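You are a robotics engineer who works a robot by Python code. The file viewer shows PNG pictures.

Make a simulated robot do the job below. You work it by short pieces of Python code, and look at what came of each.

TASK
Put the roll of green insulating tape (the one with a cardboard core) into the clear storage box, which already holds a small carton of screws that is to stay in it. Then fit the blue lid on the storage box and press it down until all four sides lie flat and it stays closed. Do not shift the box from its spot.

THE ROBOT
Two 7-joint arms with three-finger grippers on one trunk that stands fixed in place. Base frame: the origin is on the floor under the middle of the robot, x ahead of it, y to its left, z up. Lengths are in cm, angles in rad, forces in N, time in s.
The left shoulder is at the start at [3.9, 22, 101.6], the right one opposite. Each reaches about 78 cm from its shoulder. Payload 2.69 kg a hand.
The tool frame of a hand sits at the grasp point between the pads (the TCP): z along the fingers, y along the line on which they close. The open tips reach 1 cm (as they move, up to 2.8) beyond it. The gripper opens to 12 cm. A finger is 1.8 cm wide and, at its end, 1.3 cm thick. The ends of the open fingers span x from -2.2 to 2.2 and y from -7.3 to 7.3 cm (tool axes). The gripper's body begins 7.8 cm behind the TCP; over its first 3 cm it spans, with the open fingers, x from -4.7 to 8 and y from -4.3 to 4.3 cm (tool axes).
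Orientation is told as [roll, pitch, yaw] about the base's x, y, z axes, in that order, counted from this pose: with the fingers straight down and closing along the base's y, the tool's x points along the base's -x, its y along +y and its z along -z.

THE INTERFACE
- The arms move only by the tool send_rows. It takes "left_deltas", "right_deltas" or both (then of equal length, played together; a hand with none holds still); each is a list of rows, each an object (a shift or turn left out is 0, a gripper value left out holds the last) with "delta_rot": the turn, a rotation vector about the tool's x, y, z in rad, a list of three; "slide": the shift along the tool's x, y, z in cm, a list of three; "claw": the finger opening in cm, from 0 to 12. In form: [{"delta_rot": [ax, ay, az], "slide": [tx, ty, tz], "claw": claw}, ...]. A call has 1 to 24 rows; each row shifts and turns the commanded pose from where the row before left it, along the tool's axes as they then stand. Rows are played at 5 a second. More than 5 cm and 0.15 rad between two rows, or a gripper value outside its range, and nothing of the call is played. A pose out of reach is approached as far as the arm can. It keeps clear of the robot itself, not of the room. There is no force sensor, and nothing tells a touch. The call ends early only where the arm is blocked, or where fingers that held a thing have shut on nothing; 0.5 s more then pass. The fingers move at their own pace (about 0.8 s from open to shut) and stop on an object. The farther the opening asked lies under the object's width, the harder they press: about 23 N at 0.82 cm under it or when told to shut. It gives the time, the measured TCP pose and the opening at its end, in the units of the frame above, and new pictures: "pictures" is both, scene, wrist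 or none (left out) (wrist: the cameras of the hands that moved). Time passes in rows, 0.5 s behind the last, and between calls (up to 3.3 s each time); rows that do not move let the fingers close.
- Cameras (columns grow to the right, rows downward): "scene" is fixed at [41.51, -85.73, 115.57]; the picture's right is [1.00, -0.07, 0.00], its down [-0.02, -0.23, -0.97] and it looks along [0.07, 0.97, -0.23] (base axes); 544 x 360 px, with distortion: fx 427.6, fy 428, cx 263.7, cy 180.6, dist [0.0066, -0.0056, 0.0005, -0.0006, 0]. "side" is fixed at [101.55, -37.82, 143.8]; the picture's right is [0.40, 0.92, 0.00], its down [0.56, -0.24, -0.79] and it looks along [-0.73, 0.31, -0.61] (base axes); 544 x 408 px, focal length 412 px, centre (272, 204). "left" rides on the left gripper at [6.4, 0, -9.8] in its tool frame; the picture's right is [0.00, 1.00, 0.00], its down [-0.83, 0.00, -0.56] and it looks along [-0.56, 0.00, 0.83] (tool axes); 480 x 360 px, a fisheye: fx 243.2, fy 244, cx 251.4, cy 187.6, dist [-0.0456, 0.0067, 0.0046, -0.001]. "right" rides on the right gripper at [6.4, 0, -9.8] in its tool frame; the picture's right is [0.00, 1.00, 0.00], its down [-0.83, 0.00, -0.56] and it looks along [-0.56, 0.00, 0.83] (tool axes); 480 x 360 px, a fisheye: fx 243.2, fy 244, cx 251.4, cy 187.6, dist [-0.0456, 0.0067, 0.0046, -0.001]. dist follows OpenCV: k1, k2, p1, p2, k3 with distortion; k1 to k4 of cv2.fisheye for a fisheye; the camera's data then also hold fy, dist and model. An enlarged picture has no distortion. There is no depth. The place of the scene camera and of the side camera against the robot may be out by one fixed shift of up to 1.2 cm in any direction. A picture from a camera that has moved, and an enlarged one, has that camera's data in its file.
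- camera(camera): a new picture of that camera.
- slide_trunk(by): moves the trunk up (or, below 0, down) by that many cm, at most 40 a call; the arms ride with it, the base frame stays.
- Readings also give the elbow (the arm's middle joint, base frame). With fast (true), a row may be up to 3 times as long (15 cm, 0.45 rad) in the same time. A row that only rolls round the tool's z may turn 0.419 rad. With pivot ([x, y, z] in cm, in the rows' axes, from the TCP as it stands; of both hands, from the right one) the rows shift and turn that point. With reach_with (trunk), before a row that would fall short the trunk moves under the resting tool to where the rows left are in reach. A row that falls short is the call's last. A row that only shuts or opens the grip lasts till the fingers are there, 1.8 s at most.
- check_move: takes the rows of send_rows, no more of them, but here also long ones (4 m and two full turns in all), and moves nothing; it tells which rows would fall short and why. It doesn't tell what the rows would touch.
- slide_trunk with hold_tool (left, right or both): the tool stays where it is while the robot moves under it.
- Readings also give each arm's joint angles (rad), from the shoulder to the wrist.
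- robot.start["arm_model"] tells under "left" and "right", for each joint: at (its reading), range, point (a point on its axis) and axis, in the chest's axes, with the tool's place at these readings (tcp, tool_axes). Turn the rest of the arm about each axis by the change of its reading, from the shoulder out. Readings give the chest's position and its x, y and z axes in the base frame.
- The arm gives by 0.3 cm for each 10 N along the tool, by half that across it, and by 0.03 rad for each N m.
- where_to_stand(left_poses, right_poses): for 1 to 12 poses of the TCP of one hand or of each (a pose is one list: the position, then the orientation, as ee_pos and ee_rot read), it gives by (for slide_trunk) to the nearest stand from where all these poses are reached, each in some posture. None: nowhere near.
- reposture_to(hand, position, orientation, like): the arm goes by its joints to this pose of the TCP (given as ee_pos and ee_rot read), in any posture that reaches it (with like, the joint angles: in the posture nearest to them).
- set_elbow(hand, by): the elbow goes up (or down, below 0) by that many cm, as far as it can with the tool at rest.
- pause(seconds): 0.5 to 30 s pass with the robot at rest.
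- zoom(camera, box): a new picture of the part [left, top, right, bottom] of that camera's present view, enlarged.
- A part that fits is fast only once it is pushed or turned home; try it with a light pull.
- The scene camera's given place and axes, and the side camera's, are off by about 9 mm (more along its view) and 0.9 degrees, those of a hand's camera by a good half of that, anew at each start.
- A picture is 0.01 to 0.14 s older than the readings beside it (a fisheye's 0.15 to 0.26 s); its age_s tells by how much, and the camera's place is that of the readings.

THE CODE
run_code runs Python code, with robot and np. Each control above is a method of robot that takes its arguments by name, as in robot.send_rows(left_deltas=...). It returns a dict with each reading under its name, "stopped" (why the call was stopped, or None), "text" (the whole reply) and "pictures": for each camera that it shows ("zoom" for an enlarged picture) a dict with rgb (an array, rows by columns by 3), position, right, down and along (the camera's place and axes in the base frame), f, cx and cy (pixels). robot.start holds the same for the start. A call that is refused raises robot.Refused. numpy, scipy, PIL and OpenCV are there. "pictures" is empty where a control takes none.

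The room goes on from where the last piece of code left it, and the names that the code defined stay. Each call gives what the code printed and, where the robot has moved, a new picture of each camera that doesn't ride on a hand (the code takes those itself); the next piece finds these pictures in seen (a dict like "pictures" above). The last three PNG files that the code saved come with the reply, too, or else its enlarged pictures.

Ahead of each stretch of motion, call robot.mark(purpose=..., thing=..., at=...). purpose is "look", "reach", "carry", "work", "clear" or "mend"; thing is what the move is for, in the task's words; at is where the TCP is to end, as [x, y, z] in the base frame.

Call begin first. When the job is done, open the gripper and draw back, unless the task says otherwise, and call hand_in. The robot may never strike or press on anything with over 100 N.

Request:
begin()

```text
The code runs in /workdir/runs/start0.
t: 0.0
left_ee_pos: [33.41, 8.07, 115.8]
left_ee_rot: [0.0, -0.001, 0.003]
left_grip_width: 12.0
left_joint angles: [2.96, 0.29, 1.337, 1.248, -0.651, -1.95, 1.025]
left_elbow: [19.35, 28.06, 125.86]
right_ee_pos: [33.73, -26.71, 110.18]
right_ee_rot: [0.0, 0.002, 0.0]
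right_grip_width: 12.01
right_joint angles: [2.96, 0.852, 1.244, 1.609, -0.88, -2.004, 0.801]
right_elbow: [15.61, -42.31, 118.96]
trunk travel left (down, up): [-38.2, 5.6]
chest position: [2.06, 0.12, 102.35]
chest axes: [[0.9342, 0.0004, -0.3568], [-0.0004, 1.0, 0.0], [0.3568, 0.0001, 0.9342]]
at 0 s; pictures: scene, side
```

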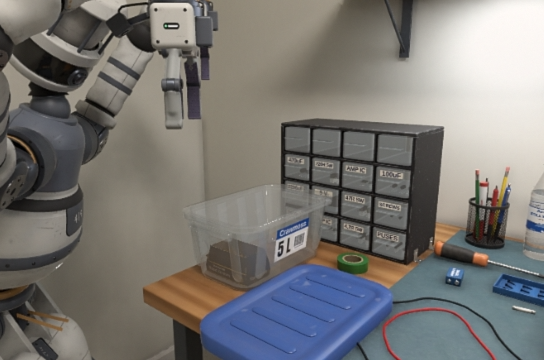

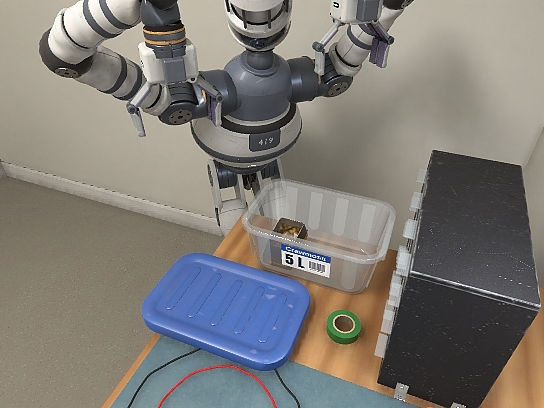

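```python
from PIL import Image
import json
print(robot.start.keys())
print(robot.start["arm_model"])
for k,v in robot.start["pictures"].items():
    print(k,{a:b for a,b in v.items() if a!='rgb'})
def save(p,name,s=1):
    im=Image.fromarray(np.asarray(p['rgb']).astype(np.uint8))
    if s!=1: im=im.resize((int(im.width*s),int(im.height*s)),Image.LANCZOS)
    im.save(name)
L0=robot.camera(camera='left')['pictures']['left'];R0=robot.camera(camera='right')['pictures']['right']
save(L0,'l0.png',2);save(R0,'r0.png',2)
for v in (L0,R0): print({a:b for a,b in v.items() if a!='rgb'})
```

```text
dict_keys(['stopped', 'text', 't', 'left_ee_pos', 'left_ee_rot', 'left_grip_width', 'left_joint angles', 'left_elbow', 'right_ee_pos', 'right_ee_rot', 'right_grip_width', 'right_joint angles', 'right_elbow', 'trunk travel left (down, up)', 'chest position', 'chest axes', 'pictures', 'arm_model'])
{'left': {'at': [2.96008, 0.29025, 1.33675, 1.24791, -0.65118, -1.94988, 1.02486], 'range': [[-1.15192, 2.96706], [-0.40143, 2.56563], [-2.56563, 2.56563], [0.03491, 2.51327], [-2.86234, 2.86234], [-2.00713, 2.00713], [-3.00197, 3.00197]], 'point': [[2.0, 15.42, 0.0], [2.0, 22.02, 0.0], [3.51, 24.52, 8.23], [7.83, 27.72, 28.1], [10.78, 22.5, 34.89], [16.61, 8.01, 44.37], [18.58, 8.0, 39.24]], 'axis': [[0.0, -1.0, 0.0], [-0.9836, 0.0, 0.1806], [-0.173, -0.2862, -0.9424], [0.9448, 0.2222, -0.241], [-0.3189, 0.793, -0.5191], [-0.7974, -0.5205, -0.3054], [-0.358, 0.0006, 0.9337]], 'slides': [False, False, False, False, False, False, False], 'tcp': [24.5, 7.99, 23.79], 'tool_axes': [[-0.9337, -0.0014, -0.358], [-0.0011, 1.0, -0.0011], [0.358, -0.0006, -0.9337]]}, 'right': {'at': [2.96008, 0.8519, 1.24442, 1.60884, -0.87912, -2.00451, 0.80163], 'range': [[-1.15192, 2.96706], [-0.40143, 2.56563], [-2.56563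, 2.56563], [0.03491, 2.51327], [-2.86234, 2.86234], [-2.00713, 2.00713], [-3.00197, 3.00197]], 'point': [[2.0, -15.42, 0.0], [2.0, -22.02, 0.0], [3.04, -28.6, 5.66], [6.72, -42.17, 20.68], [10.88, -38.62, 27.9], [18.91, -26.7, 39.2], [20.88, -26.7, 34.06]], 'axis': [[0.0, -1.0, 0.0], [0.9836, 0.0, -0.1806], [0.1189, -0.7525, 0.6478], [-0.8881, 0.2112, 0.4084], [0.4392, 0.652, 0.618], [0.671, -0.6955, 0.2569], [0.3575, -0.0001, -0.9339]], 'slides': [False, False, False, False, False, False, False], 'tcp': [26.79, -26.71, 18.62], 'tool_axes': [[-0.9339, 0.0001, -0.3575], [0.0001, 1.0, -0.0001], [0.3575, -0.0001, -0.9339]]}}
scene {'position': array([ 41.51, -85.73, 115.57]), 'right': array([ 0.9977, -0.0685,  0.    ]), 'down': array([-0.0154, -0.225 , -0.9742]), 'along': array([ 0.0667,  0.972 , -0.2255]), 'f': 427.6, 'cx': 263.7, 'cy': 180.6, 'fy': 428.0, 'dist': array([ 0.0066, -0.0056,  0.0005, -0.0006,  0.    ]), 'model': 'radial', 'age_s': 0.021}
right {'position': array([ 27.34, -26.71, 120.05]), 'right': array([-0.0066,  1.    , -0.0016]), 'down': array([0.8303, 0.0065, 0.5572]), 'along': array([ 0.5572,  0.0024, -0.8304]), 'f': 243.2, 'cx': 251.4, 'cy': 187.6, 'fy': 244.0, 'dist': array([-0.0456,  0.0067,  0.0046, -0.001 ]), 'model': 'fisheye', 'age_s': 0.195}
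left {'position': array([ 27.11,   8.1 , 125.58]), 'right': array([ 2.3e-03,  1.0e+00, -5.0e-04]), 'down': array([ 0.8304, -0.0016,  0.5572]), 'along': array([ 0.5572, -0.0018, -0.8304]), 'f': 243.2, 'cx': 251.4, 'cy': 187.6, 'fy': 244.0, 'dist': array([-0.0456,  0.0067,  0.0046, -0.001 ]), 'model': 'fisheye', 'age_s': 0.172}
side {'position': array([101.55, -37.82, 143.8 ]), 'right': array([0.3963, 0.9181, 0.    ]), 'down': array([ 0.5614, -0.2424, -0.7913]), 'along': array([-0.7265,  0.3136, -0.6115]), 'f': 411.6, 'cx': 272.0, 'cy': 204.0, 'age_s': 0.03}
{'position': array([ 27.11,   8.1 , 125.58]), 'right': array([ 2.3e-03,  1.0e+00, -5.0e-04]), 'down': array([ 0.8304, -0.0016,  0.5572]), 'along': array([ 0.5572, -0.0018, -0.8304]), 'f': 243.2, 'cx': 251.4, 'cy': 187.6, 'fy': 244.0, 'dist': array([-0.0456,  0.0067,  0.0046, -0.001 ]), 'model': 'fisheye', 'age_s': 0.172}
{'position': array([ 27.34, -26.71, 120.05]), 'right': array([-0.0066,  1.    , -0.0016]), 'down': array([0.8303, 0.0065, 0.5572]), 'along': array([ 0.5572,  0.0024, -0.8304]), 'f': 243.2, 'cx': 251.4, 'cy': 187.6, 'fy': 244.0, 'dist': array([-0.0456,  0.0067,  0.0046, -0.001 ]), 'model': 'fisheye', 'age_s': 0.195}
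at 0 s; pictures: l0.png, r0.png
```

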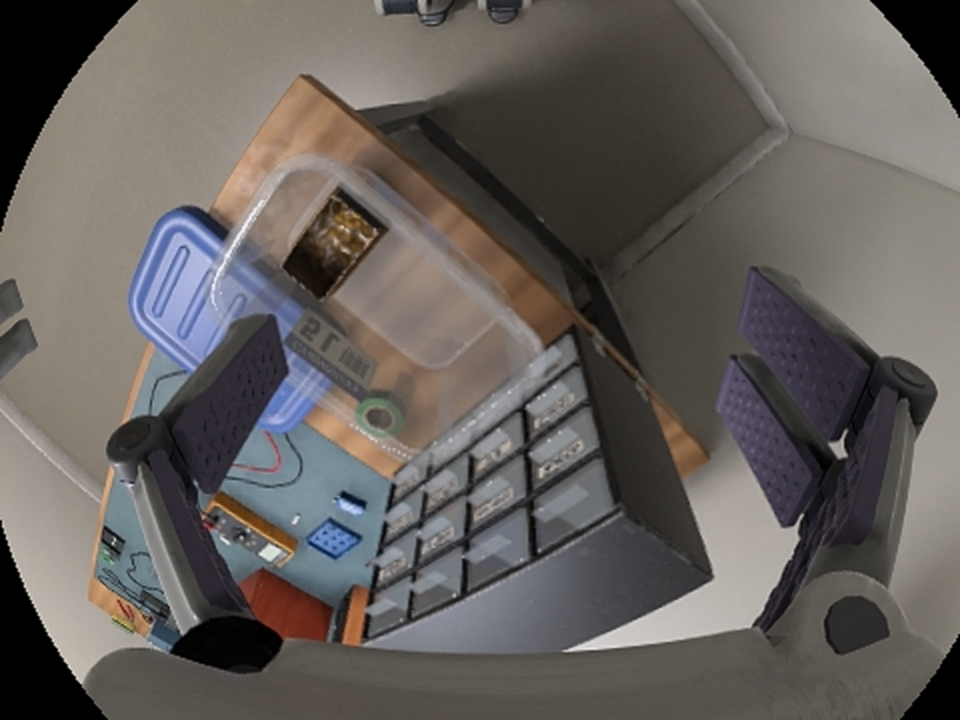

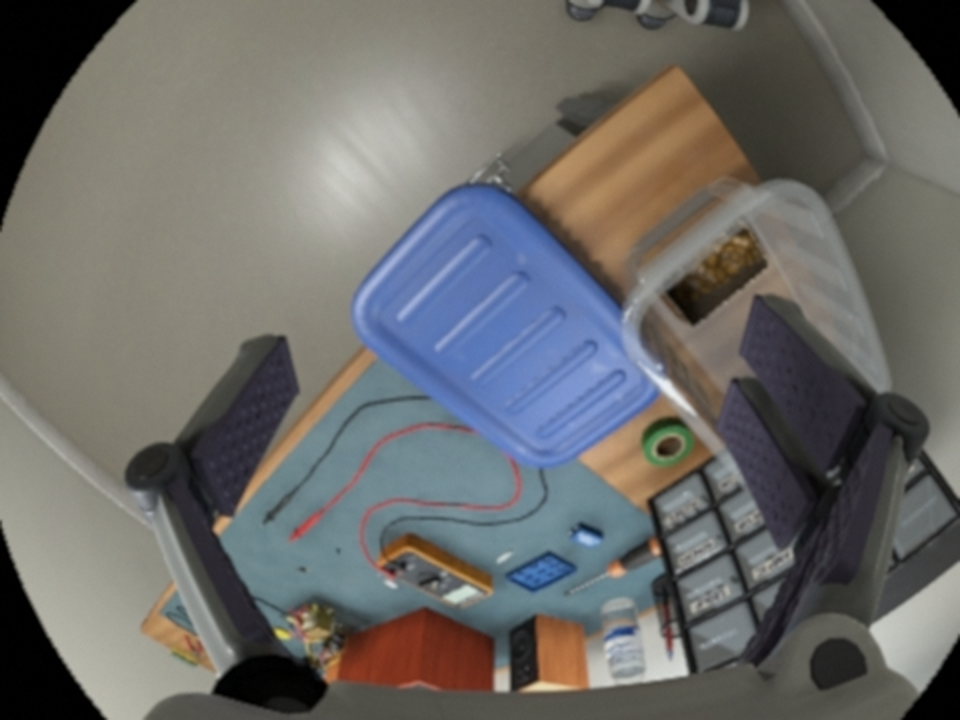

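```python
def Z(cam,box,name=None,s=1):
    p=robot.zoom(camera=cam,box=box)['pictures']['zoom']
    print(p['rgb'].shape,{a:b for a,b in p.items() if a!='rgb'})
    if name: save(p,name,s)
    return p
zs1=Z('side',[130,230,330,380],'zs1.png',2)
zs2=Z('side',[225,160,425,360],'zs2.png',2)
zc1=Z('scene',[130,170,410,360],'zc1.png',2)
```

```text
(408, 544, 3) {'position': array([101.55, -37.82, 143.8 ]), 'right': array([0.3963, 0.9181, 0.    ]), 'down': array([ 0.5614, -0.2424, -0.7913]), 'along': array([-0.7265,  0.3136, -0.6115]), 'f': 1119.5, 'cx': 386.2, 'cy': -70.7, 'age_s': 0.03}
(408, 544, 3) {'position': array([101.55, -37.82, 143.8 ]), 'right': array([0.3963, 0.9181, 0.    ]), 'down': array([ 0.5614, -0.2424, -0.7913]), 'along': array([-0.7265,  0.3136, -0.6115]), 'f': 839.6, 'cx': 163.9, 'cy': 89.8, 'age_s': 0.03}
(358, 544, 3) {'position': array([ 41.51, -85.73, 115.57]), 'right': array([ 0.9977, -0.0685,  0.    ]), 'down': array([-0.0154, -0.225 , -0.9742]), 'along': array([ 0.0667,  0.972 , -0.2255]), 'f': 808.2, 'cx': 259.9, 'cy': 20.1, 'age_s': 0.021}
at 0 s; pictures: zs1.png, zs2.png, zc1.png
```

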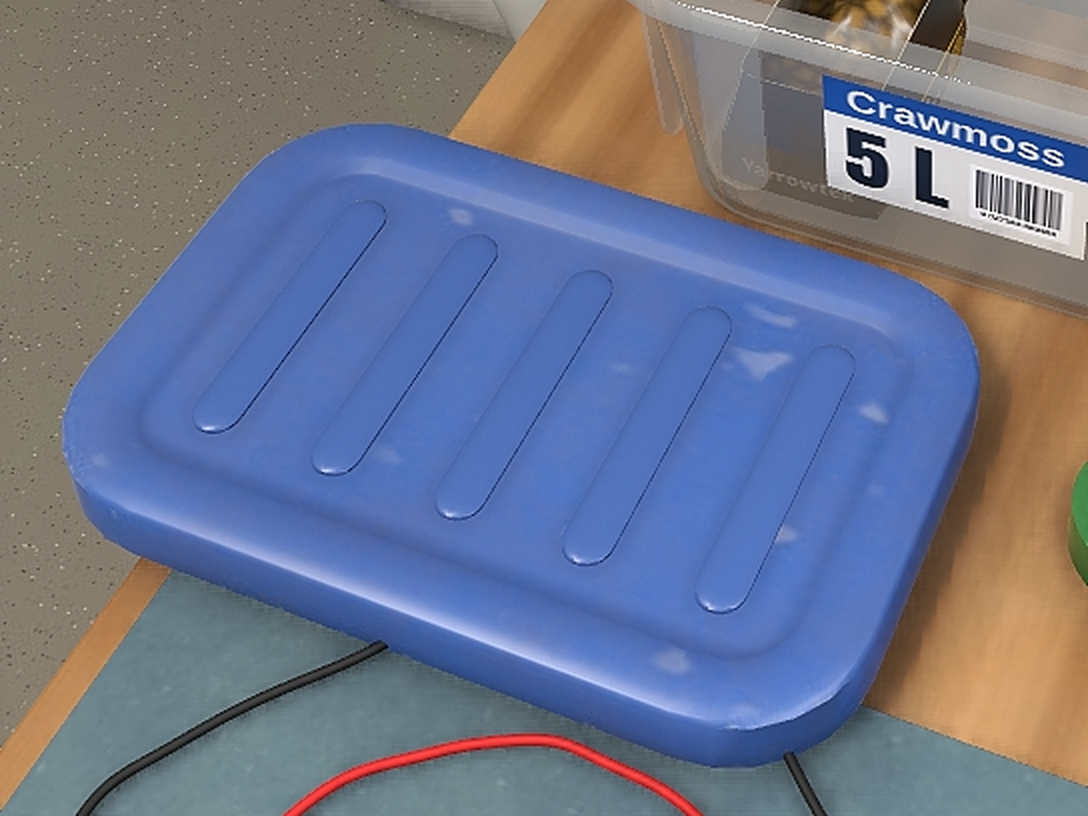

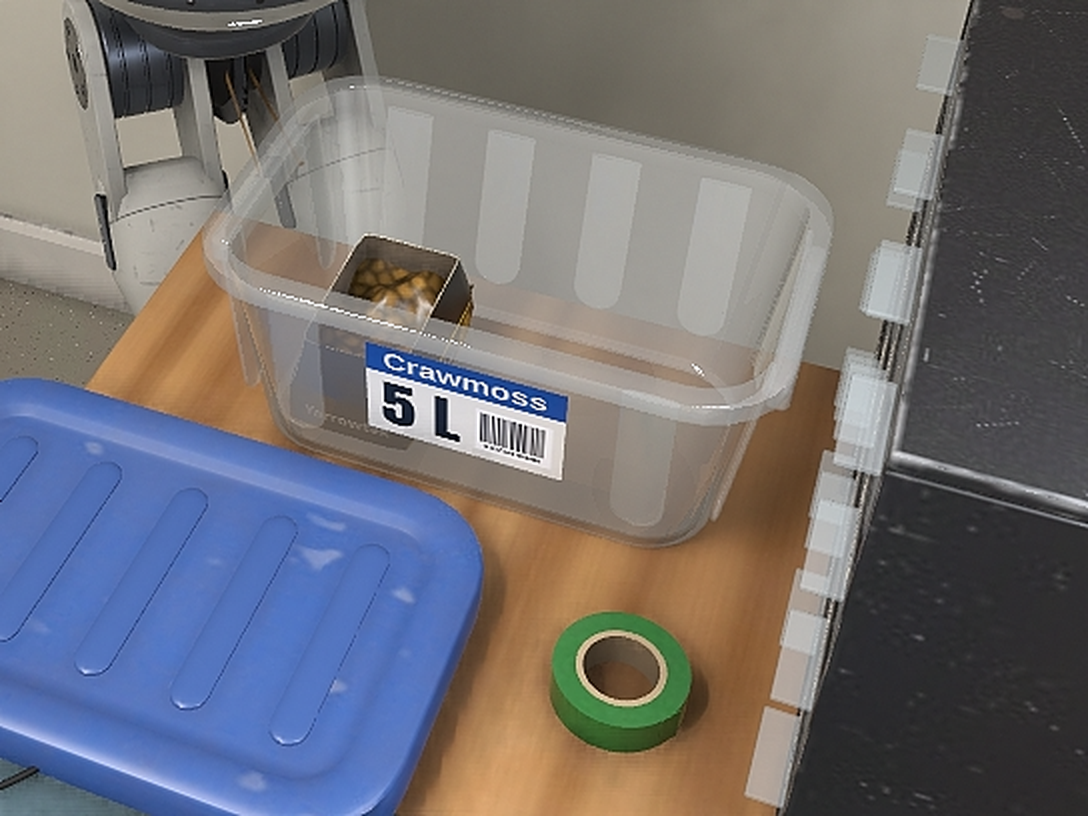

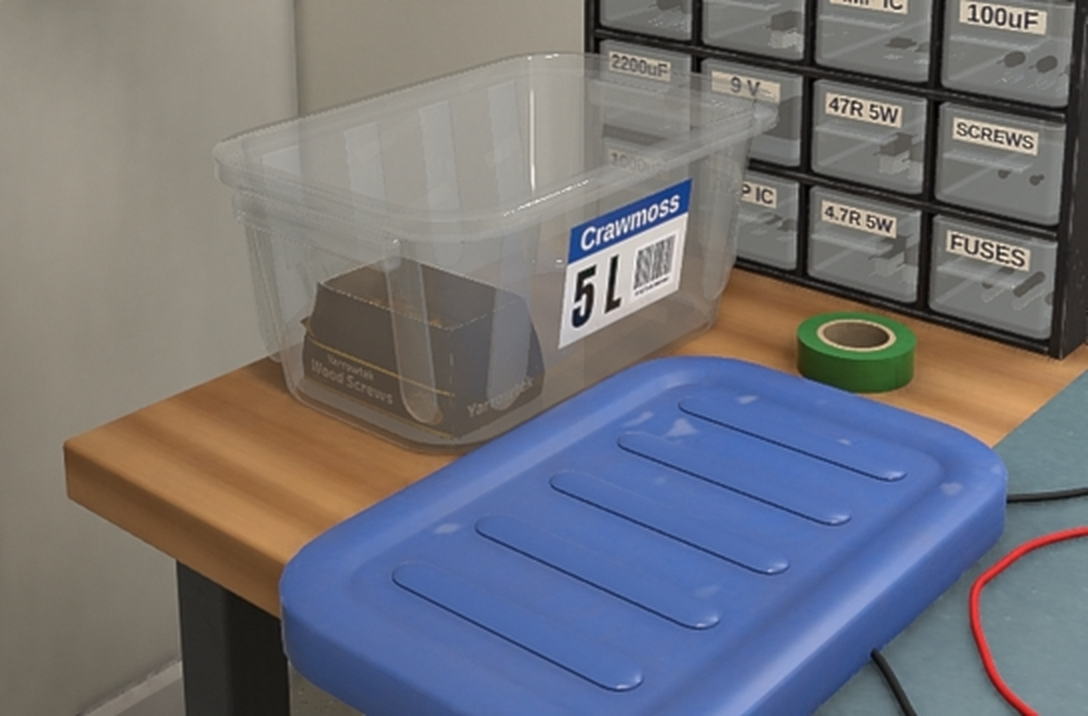

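```python
import cv2
from scipy.spatial.transform import Rotation as Rot
from scipy.optimize import least_squares
def ray(p,u,v):
    f=p['f'];fy=p.get('fy',f)
    K=np.array([[f,0,p['cx']],[0,fy,p['cy']],[0,0,1.]])
    pt=np.array([[[u,v]]],float)
    m=p.get('model')
    if m=='fisheye': x,y=cv2.fisheye.undistortPoints(pt,K,np.array(p['dist'],float))[0,0]
    elif m=='radial': x,y=cv2.undistortPoints(pt,K,np.array(p['dist'],float))[0,0]
    else: x,y=(u-p['cx'])/f,(v-p['cy'])/fy
    d=x*np.array(p['right'])+y*np.array(p['down'])+np.array(p['along'])
    return np.array(p['position'],float),d/np.linalg.norm(d)
def proj(p,P):
    P=np.atleast_2d(np.array(P,float))-np.array(p['position'])
    c=np.stack([P@p['right'],P@p['down'],P@p['along']],1)
    f=p['f'];fy=p.get('fy',f)
    K=np.array([[f,0,p['cx']],[0,fy,p['cy']],[0,0,1.]])
    m=p.get('model')
    if m=='fisheye':
        r=np.hypot(c[:,0],c[:,1]);th=np.arctan2(r,c[:,2]);k=p['dist']
        td=th*(1+k[0]*th**2+k[1]*th**4+k[2]*th**6+k[3]*th**8)
        return np.stack([f*td*c[:,0]/r+p['cx'],fy*td*c[:,1]/r+p['cy']],1)
    if m=='radial': return cv2.projectPoints(c,np.zeros(3),np.zeros(3),K,np.array(p['dist'],float))[0][:,0]
    return np.stack([f*c[:,0]/c[:,2]+p['cx'],fy*c[:,1]/c[:,2]+p['cy']],1)
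def tri(*rs):
    A=np.zeros((3,3));b=np.zeros(3)
    for o,d in rs:
        M=np.eye(3)-np.outer(d,d);A+=M;b+=M@o
    P=np.linalg.solve(A,b)
    return P.round(2),[round(float(np.linalg.norm(np.cross(P-o,d))),2) for o,d in rs]
def onz(p,u,v,z):
    o,d=ray(p,u,v);return (o+d*(z-o[2])/d[2]).round(2)
print('tape top',tri(ray(zs2,621/2,667/2),ray(zc1,856/2,334/2),ray(R0,668/2,444/2)))
print('tape top',tri(ray(zs2,621/2,667/2),ray(zc1,856/2,334/2)))
print('table corner',tri(ray(zs2,222/2,210/2),ray(zc1,65/2,444/2),ray(R0,679/2,68/2),ray(L0,303/2,75/2)))
print('table corner',tri(ray(zs2,222/2,210/2),ray(zc1,65/2,444/2)))
zr1=Z('right',[165,80,365,245],'zr1.png',2)
zl1=Z('left',[90,60,300,240],'zl1.png',2)
zc2=Z('scene',[190,250,400,360],'zc2.png',2)
```

```text
tape top (array([64.24, -7.32, 80.49]), [0.13, 0.8, 0.77])
tape top (array([64.68, -7.73, 81.24]), [0.1, 0.1])
table corner (array([ 23.85, -11.54,  78.24]), [0.07, 0.37, 0.22, 0.36])
table corner (array([ 24.21, -11.6 ,  78.45]), [0.05, 0.05])
(480, 480, 3) {'position': array([ 27.34, -26.71, 120.05]), 'right': array([-0.0066,  1.    , -0.0016]), 'down': array([0.8303, 0.0065, 0.5572]), 'along': array([ 0.5572,  0.0024, -0.8304]), 'f': 497.9, 'cx': 202.1, 'cy': 305.3, 'age_s': 0.195}
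(480, 480, 3) {'position': array([ 27.11,   8.1 , 125.58]), 'right': array([ 2.3e-03,  1.0e+00, -5.0e-04]), 'down': array([ 0.8304, -0.0016,  0.5572]), 'along': array([ 0.5572, -0.0018, -0.8304]), 'f': 414.1, 'cx': 385.5, 'cy': 336.7, 'age_s': 0.172}
(358, 544, 3) {'position': array([ 41.51, -85.73, 115.57]), 'right': array([ 0.9977, -0.0685,  0.    ]), 'down': array([-0.0154, -0.225 , -0.9742]), 'along': array([ 0.0667,  0.972 , -0.2255]), 'f': 1108.1, 'cx': 190.7, 'cy': -120.9, 'age_s': 0.021}
at 0 s; pictures: zr1.png, zl1.png, zc2.png
```

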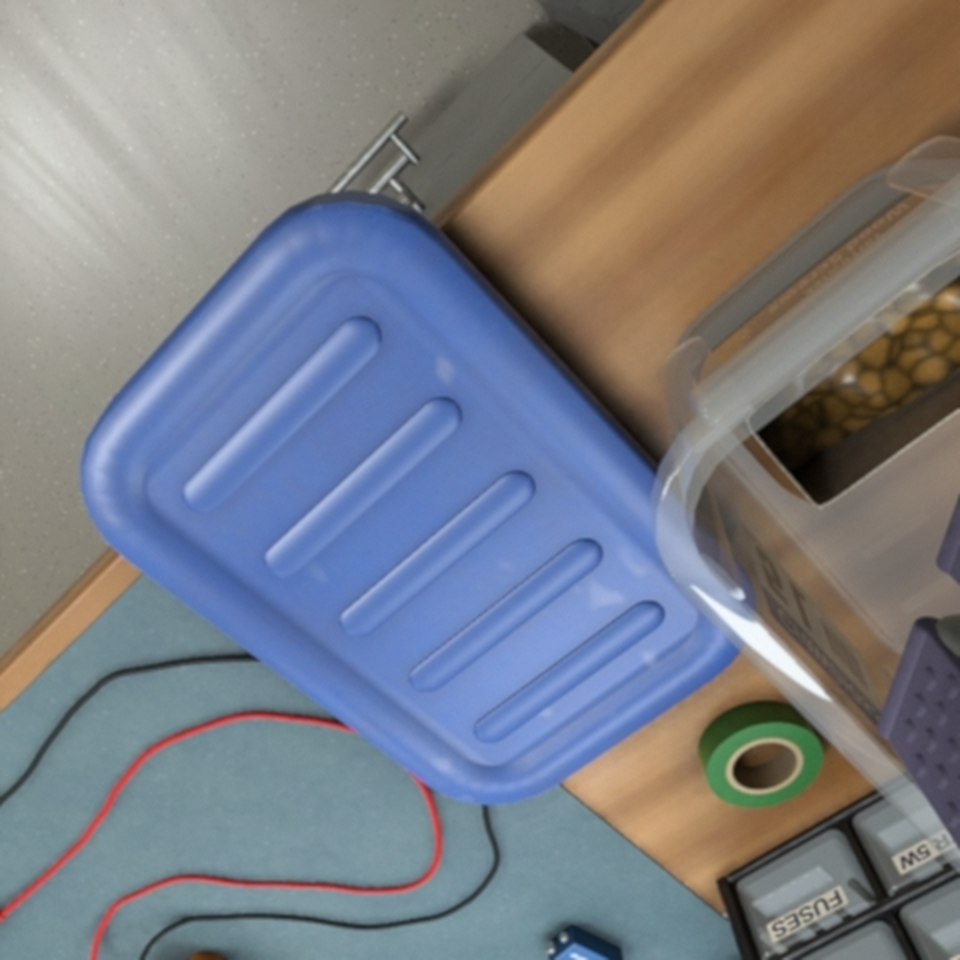

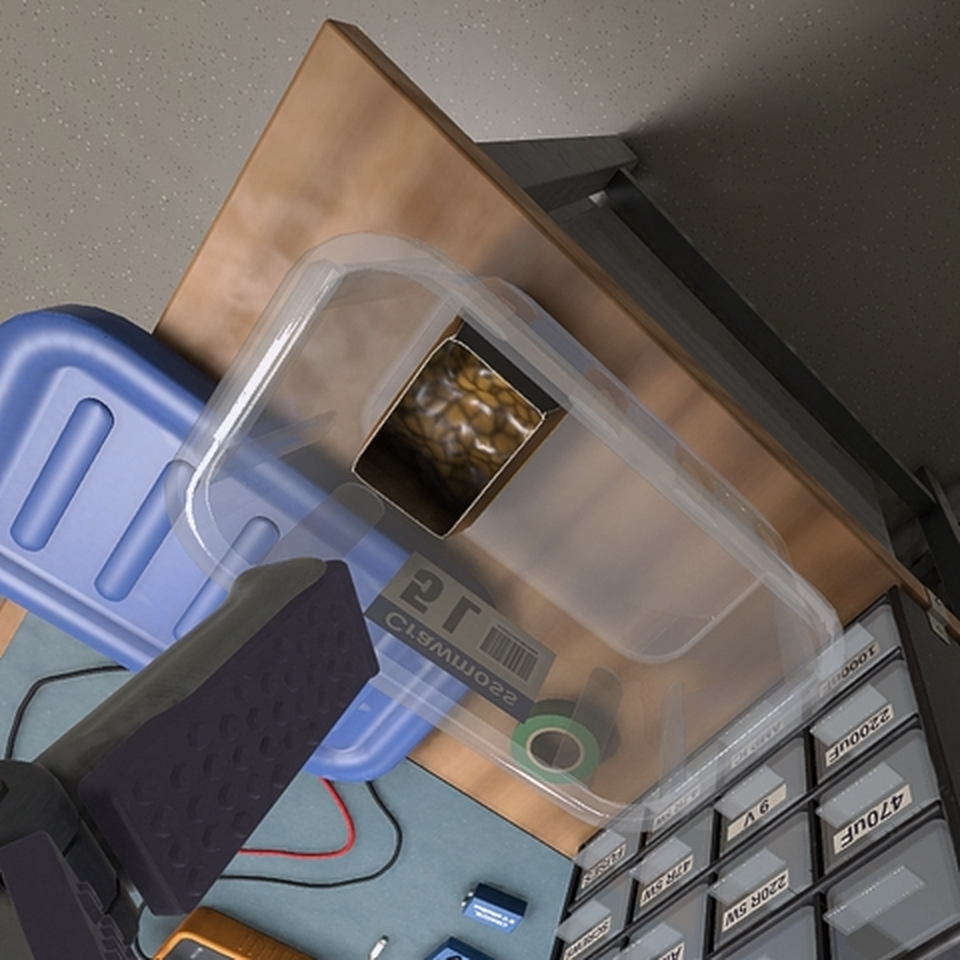

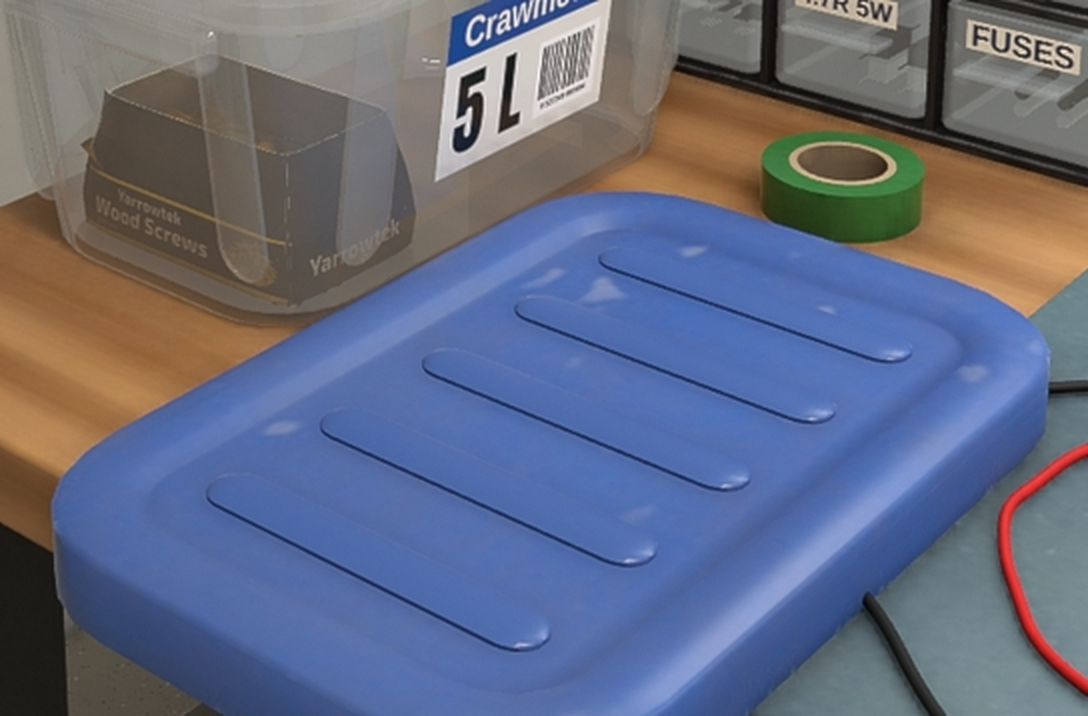

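```python
zs3=Z('side',[235,170,335,280],'zs3.png',2)
zs4=Z('side',[310,180,410,300],'zs4.png',2)
zc3=Z('scene',[175,175,335,295],'zc3.png',2)
```

```text
(408, 544, 3) {'position': array([101.55, -37.82, 143.8 ]), 'right': array([0.3963, 0.9181, 0.    ]), 'down': array([ 0.5614, -0.2424, -0.7913]), 'along': array([-0.7265,  0.3136, -0.6115]), 'f': 1526.5, 'cx': 223.8, 'cy': 126.1, 'age_s': 0.03}
(408, 544, 3) {'position': array([101.55, -37.82, 143.8 ]), 'right': array([0.3963, 0.9181, 0.    ]), 'down': array([ 0.5614, -0.2424, -0.7913]), 'along': array([-0.7265,  0.3136, -0.6115]), 'f': 1399.3, 'cx': -27.2, 'cy': 81.6, 'age_s': 0.03}
(358, 544, 3) {'position': array([ 41.51, -85.73, 115.57]), 'right': array([ 0.9977, -0.0685,  0.    ]), 'down': array([-0.0154, -0.225 , -0.9742]), 'along': array([ 0.0667,  0.972 , -0.2255]), 'f': 1279.4, 'cx': 297.8, 'cy': 16.7, 'age_s': 0.021}
at 0 s; pictures: zs3.png, zs4.png, zc3.png
```

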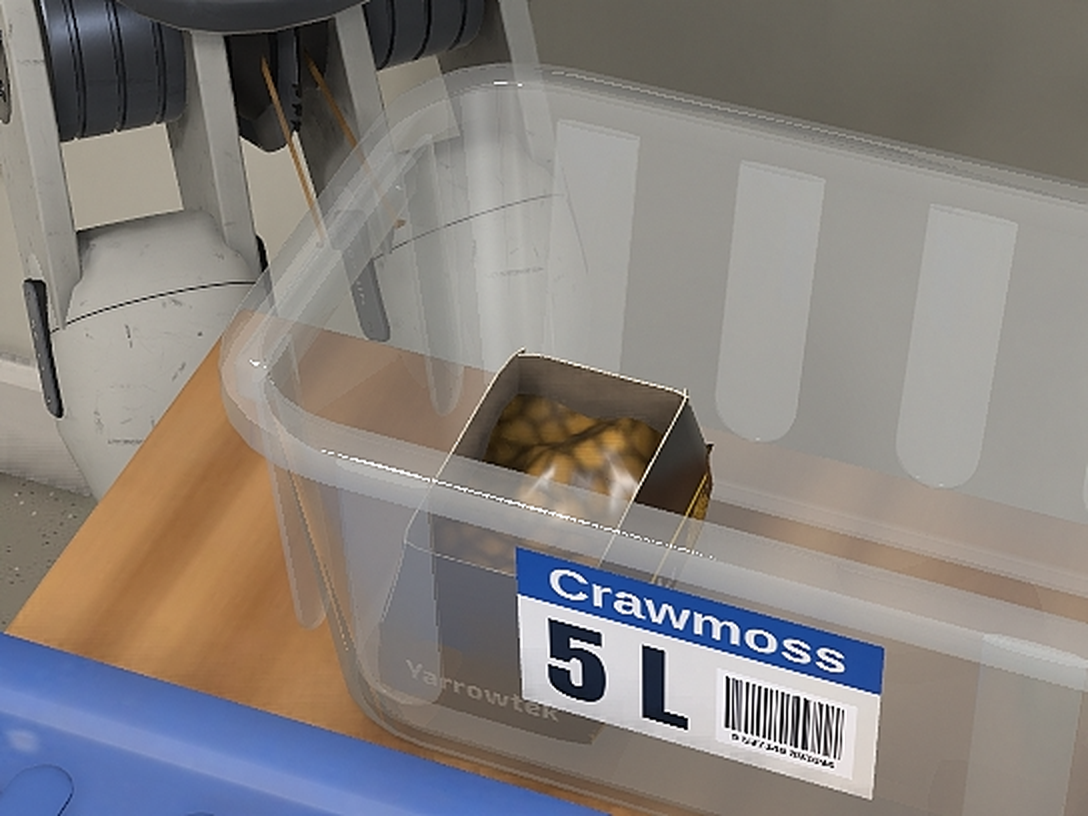

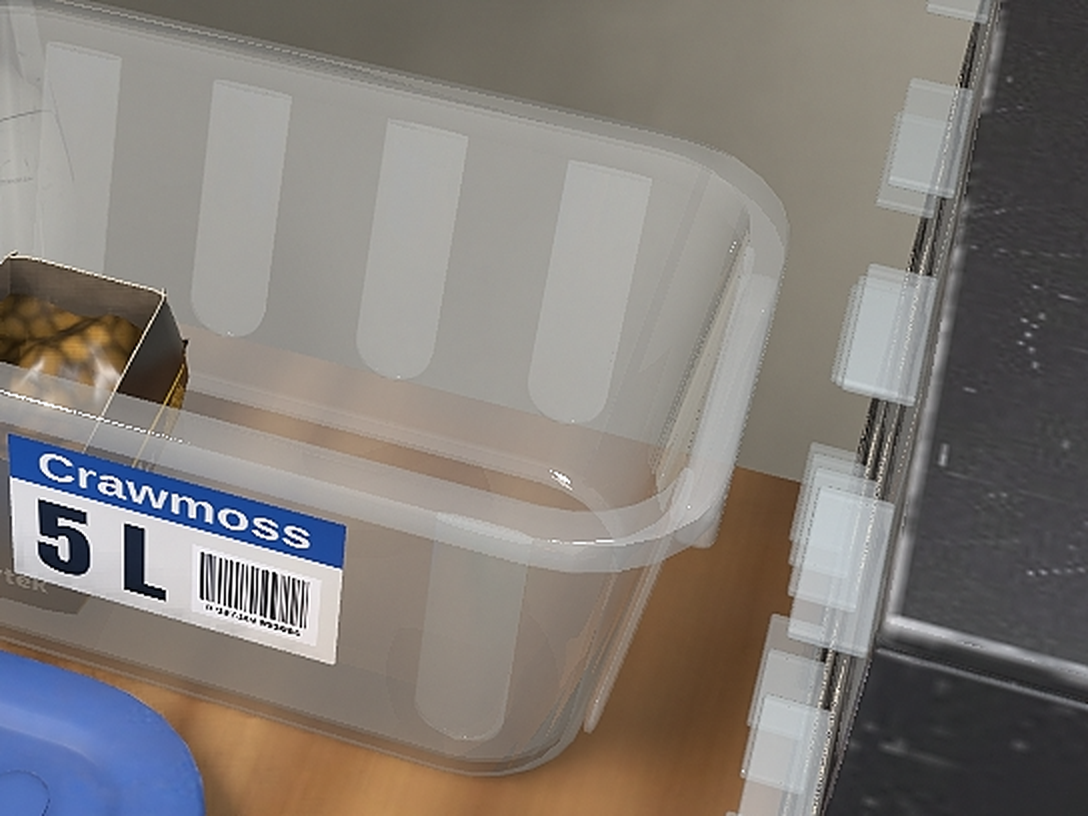

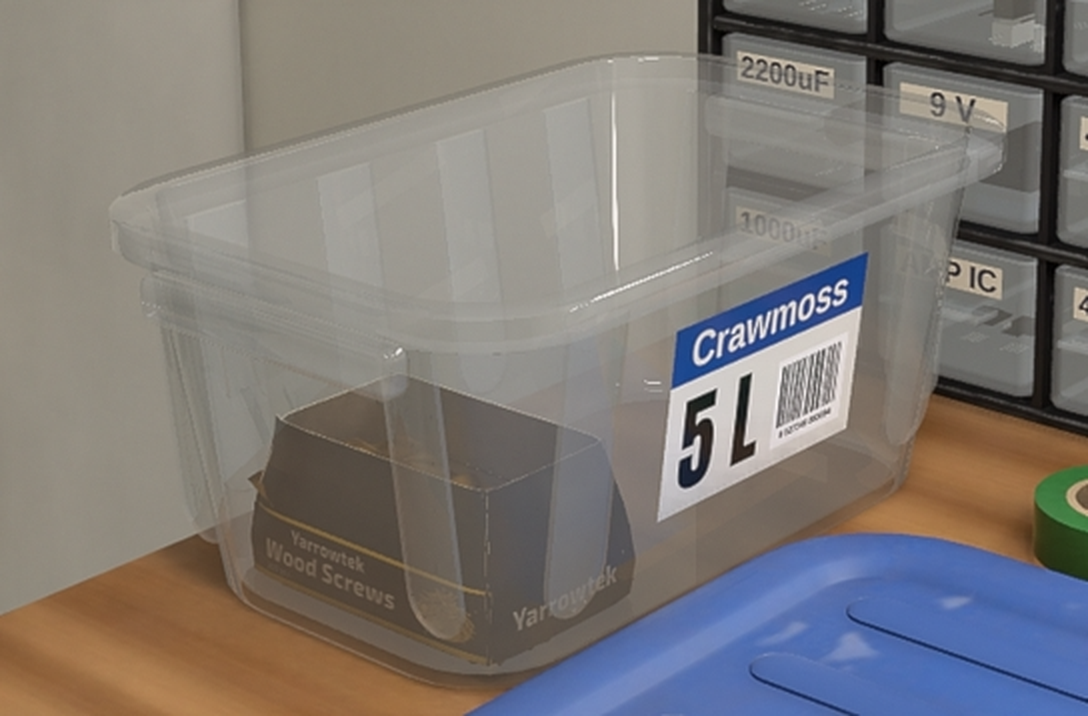

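```python
zs5=Z('side',[110,30,250,145],'zs5.png',2)
zc4=Z('scene',[130,0,250,135],'zc4.png',2)
zc5=Z('scene',[270,110,470,280],'zc5.png',2)
```

```text
(408, 544, 3) {'position': array([101.55, -37.82, 143.8 ]), 'right': array([0.3963, 0.9181, 0.    ]), 'down': array([ 0.5614, -0.2424, -0.7913]), 'along': array([-0.7265,  0.3136, -0.6115]), 'f': 1460.2, 'cx': 598.4, 'cy': 617.3, 'age_s': 0.03}
(358, 544, 3) {'position': array([ 41.51, -85.73, 115.57]), 'right': array([ 0.9977, -0.0685,  0.    ]), 'down': array([-0.0154, -0.225 , -0.9742]), 'along': array([ 0.0667,  0.972 , -0.2255]), 'f': 1136.8, 'cx': 467.6, 'cy': 479.4, 'age_s': 0.021}
(358, 544, 3) {'position': array([ 41.51, -85.73, 115.57]), 'right': array([ 0.9977, -0.0685,  0.    ]), 'down': array([-0.0154, -0.225 , -0.9742]), 'along': array([ 0.0667,  0.972 , -0.2255]), 'f': 902.5, 'cx': 47.7, 'cy': 148.9, 'age_s': 0.021}
at 0 s; pictures: zs5.png, zc4.png, zc5.png
```

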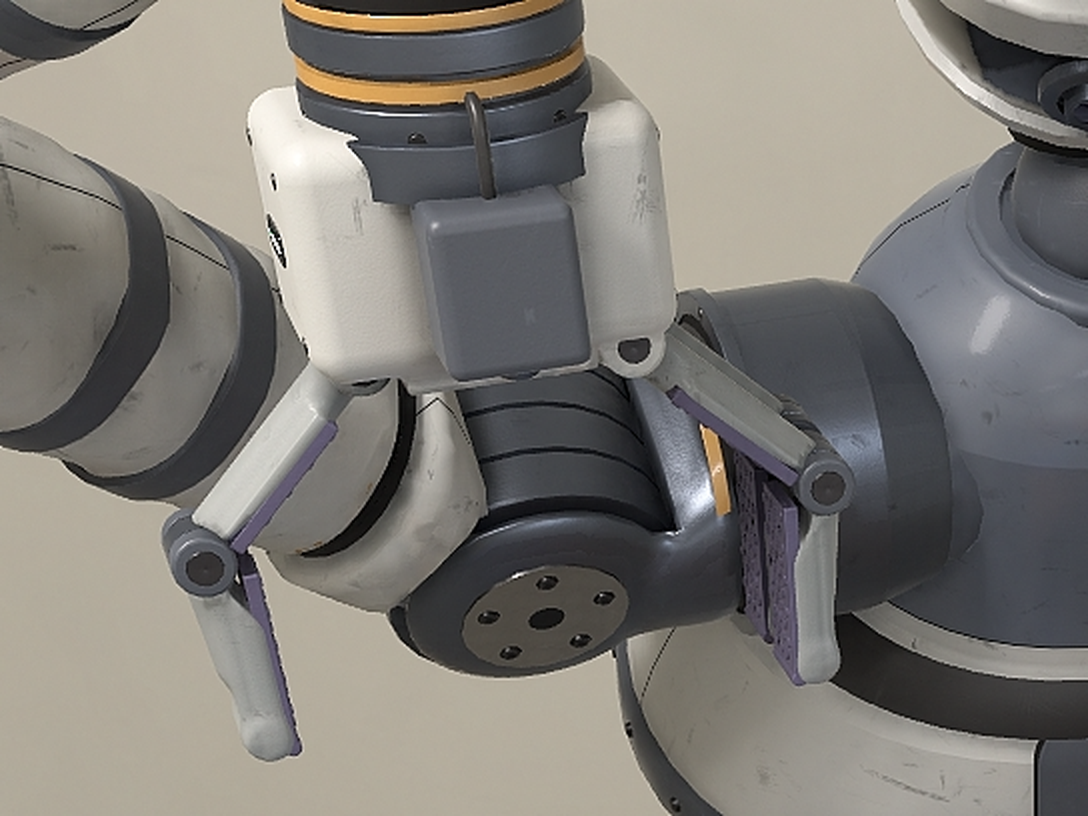

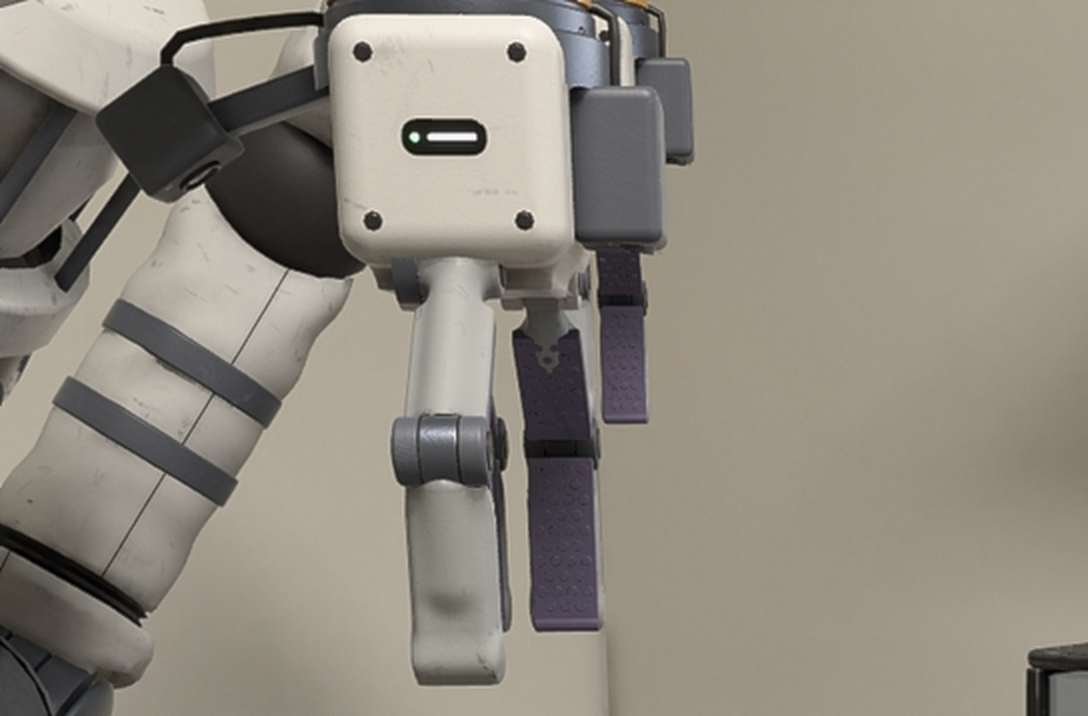

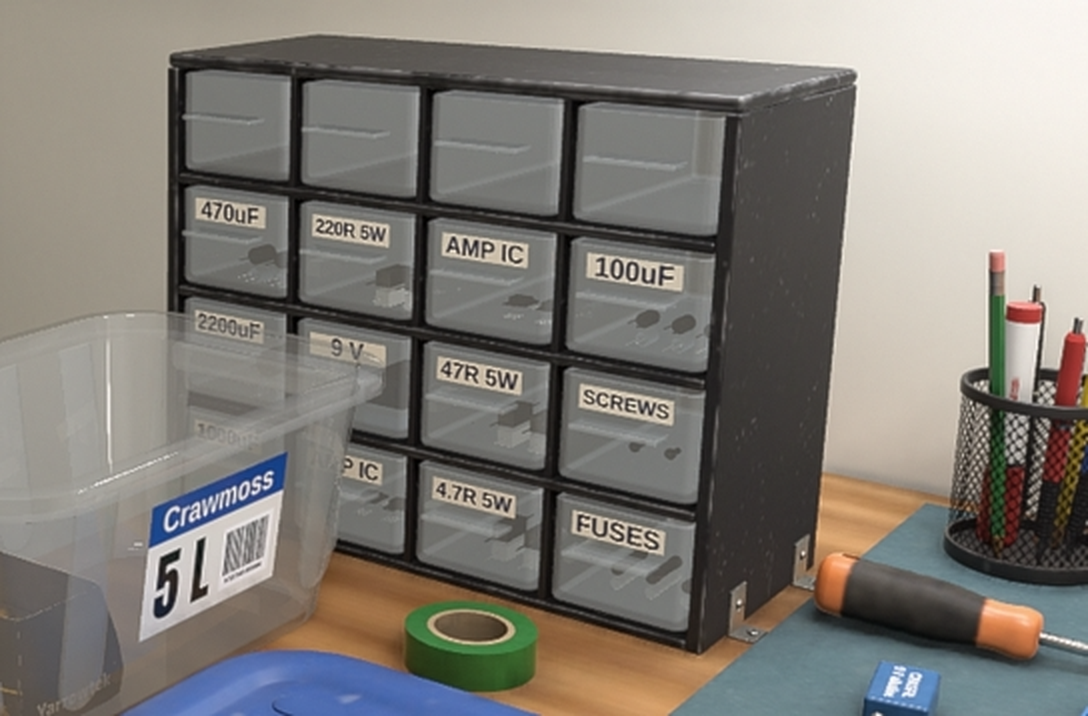

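```python
zs6=Z('side',[300,140,544,408],'zs6.png',2)
zl2=Z('left',[160,140,370,335],'zl2.png',2)
zr2=Z('right',[290,20,460,190],'zr2.png',2)
```

```text
(408, 544, 3) {'position': array([101.55, -37.82, 143.8 ]), 'right': array([0.3963, 0.9181, 0.    ]), 'down': array([ 0.5614, -0.2424, -0.7913]), 'along': array([-0.7265,  0.3136, -0.6115]), 'f': 626.6, 'cx': 129.9, 'cy': 97.4, 'age_s': 0.03}
(480, 480, 3) {'position': array([ 27.11,   8.1 , 125.58]), 'right': array([ 2.3e-03,  1.0e+00, -5.0e-04]), 'down': array([ 0.8304, -0.0016,  0.5572]), 'along': array([ 0.5572, -0.0018, -0.8304]), 'f': 431.6, 'cx': 202.6, 'cy': 115.3, 'age_s': 0.172}
(480, 480, 3) {'position': array([ 27.34, -26.71, 120.05]), 'right': array([-0.0066,  1.    , -0.0016]), 'down': array([0.8303, 0.0065, 0.5572]), 'along': array([ 0.5572,  0.0024, -0.8304]), 'f': 222.4, 'cx': 2.9, 'cy': 476.7, 'age_s': 0.195}
at 0 s; pictures: zs6.png, zl2.png, zr2.png
```

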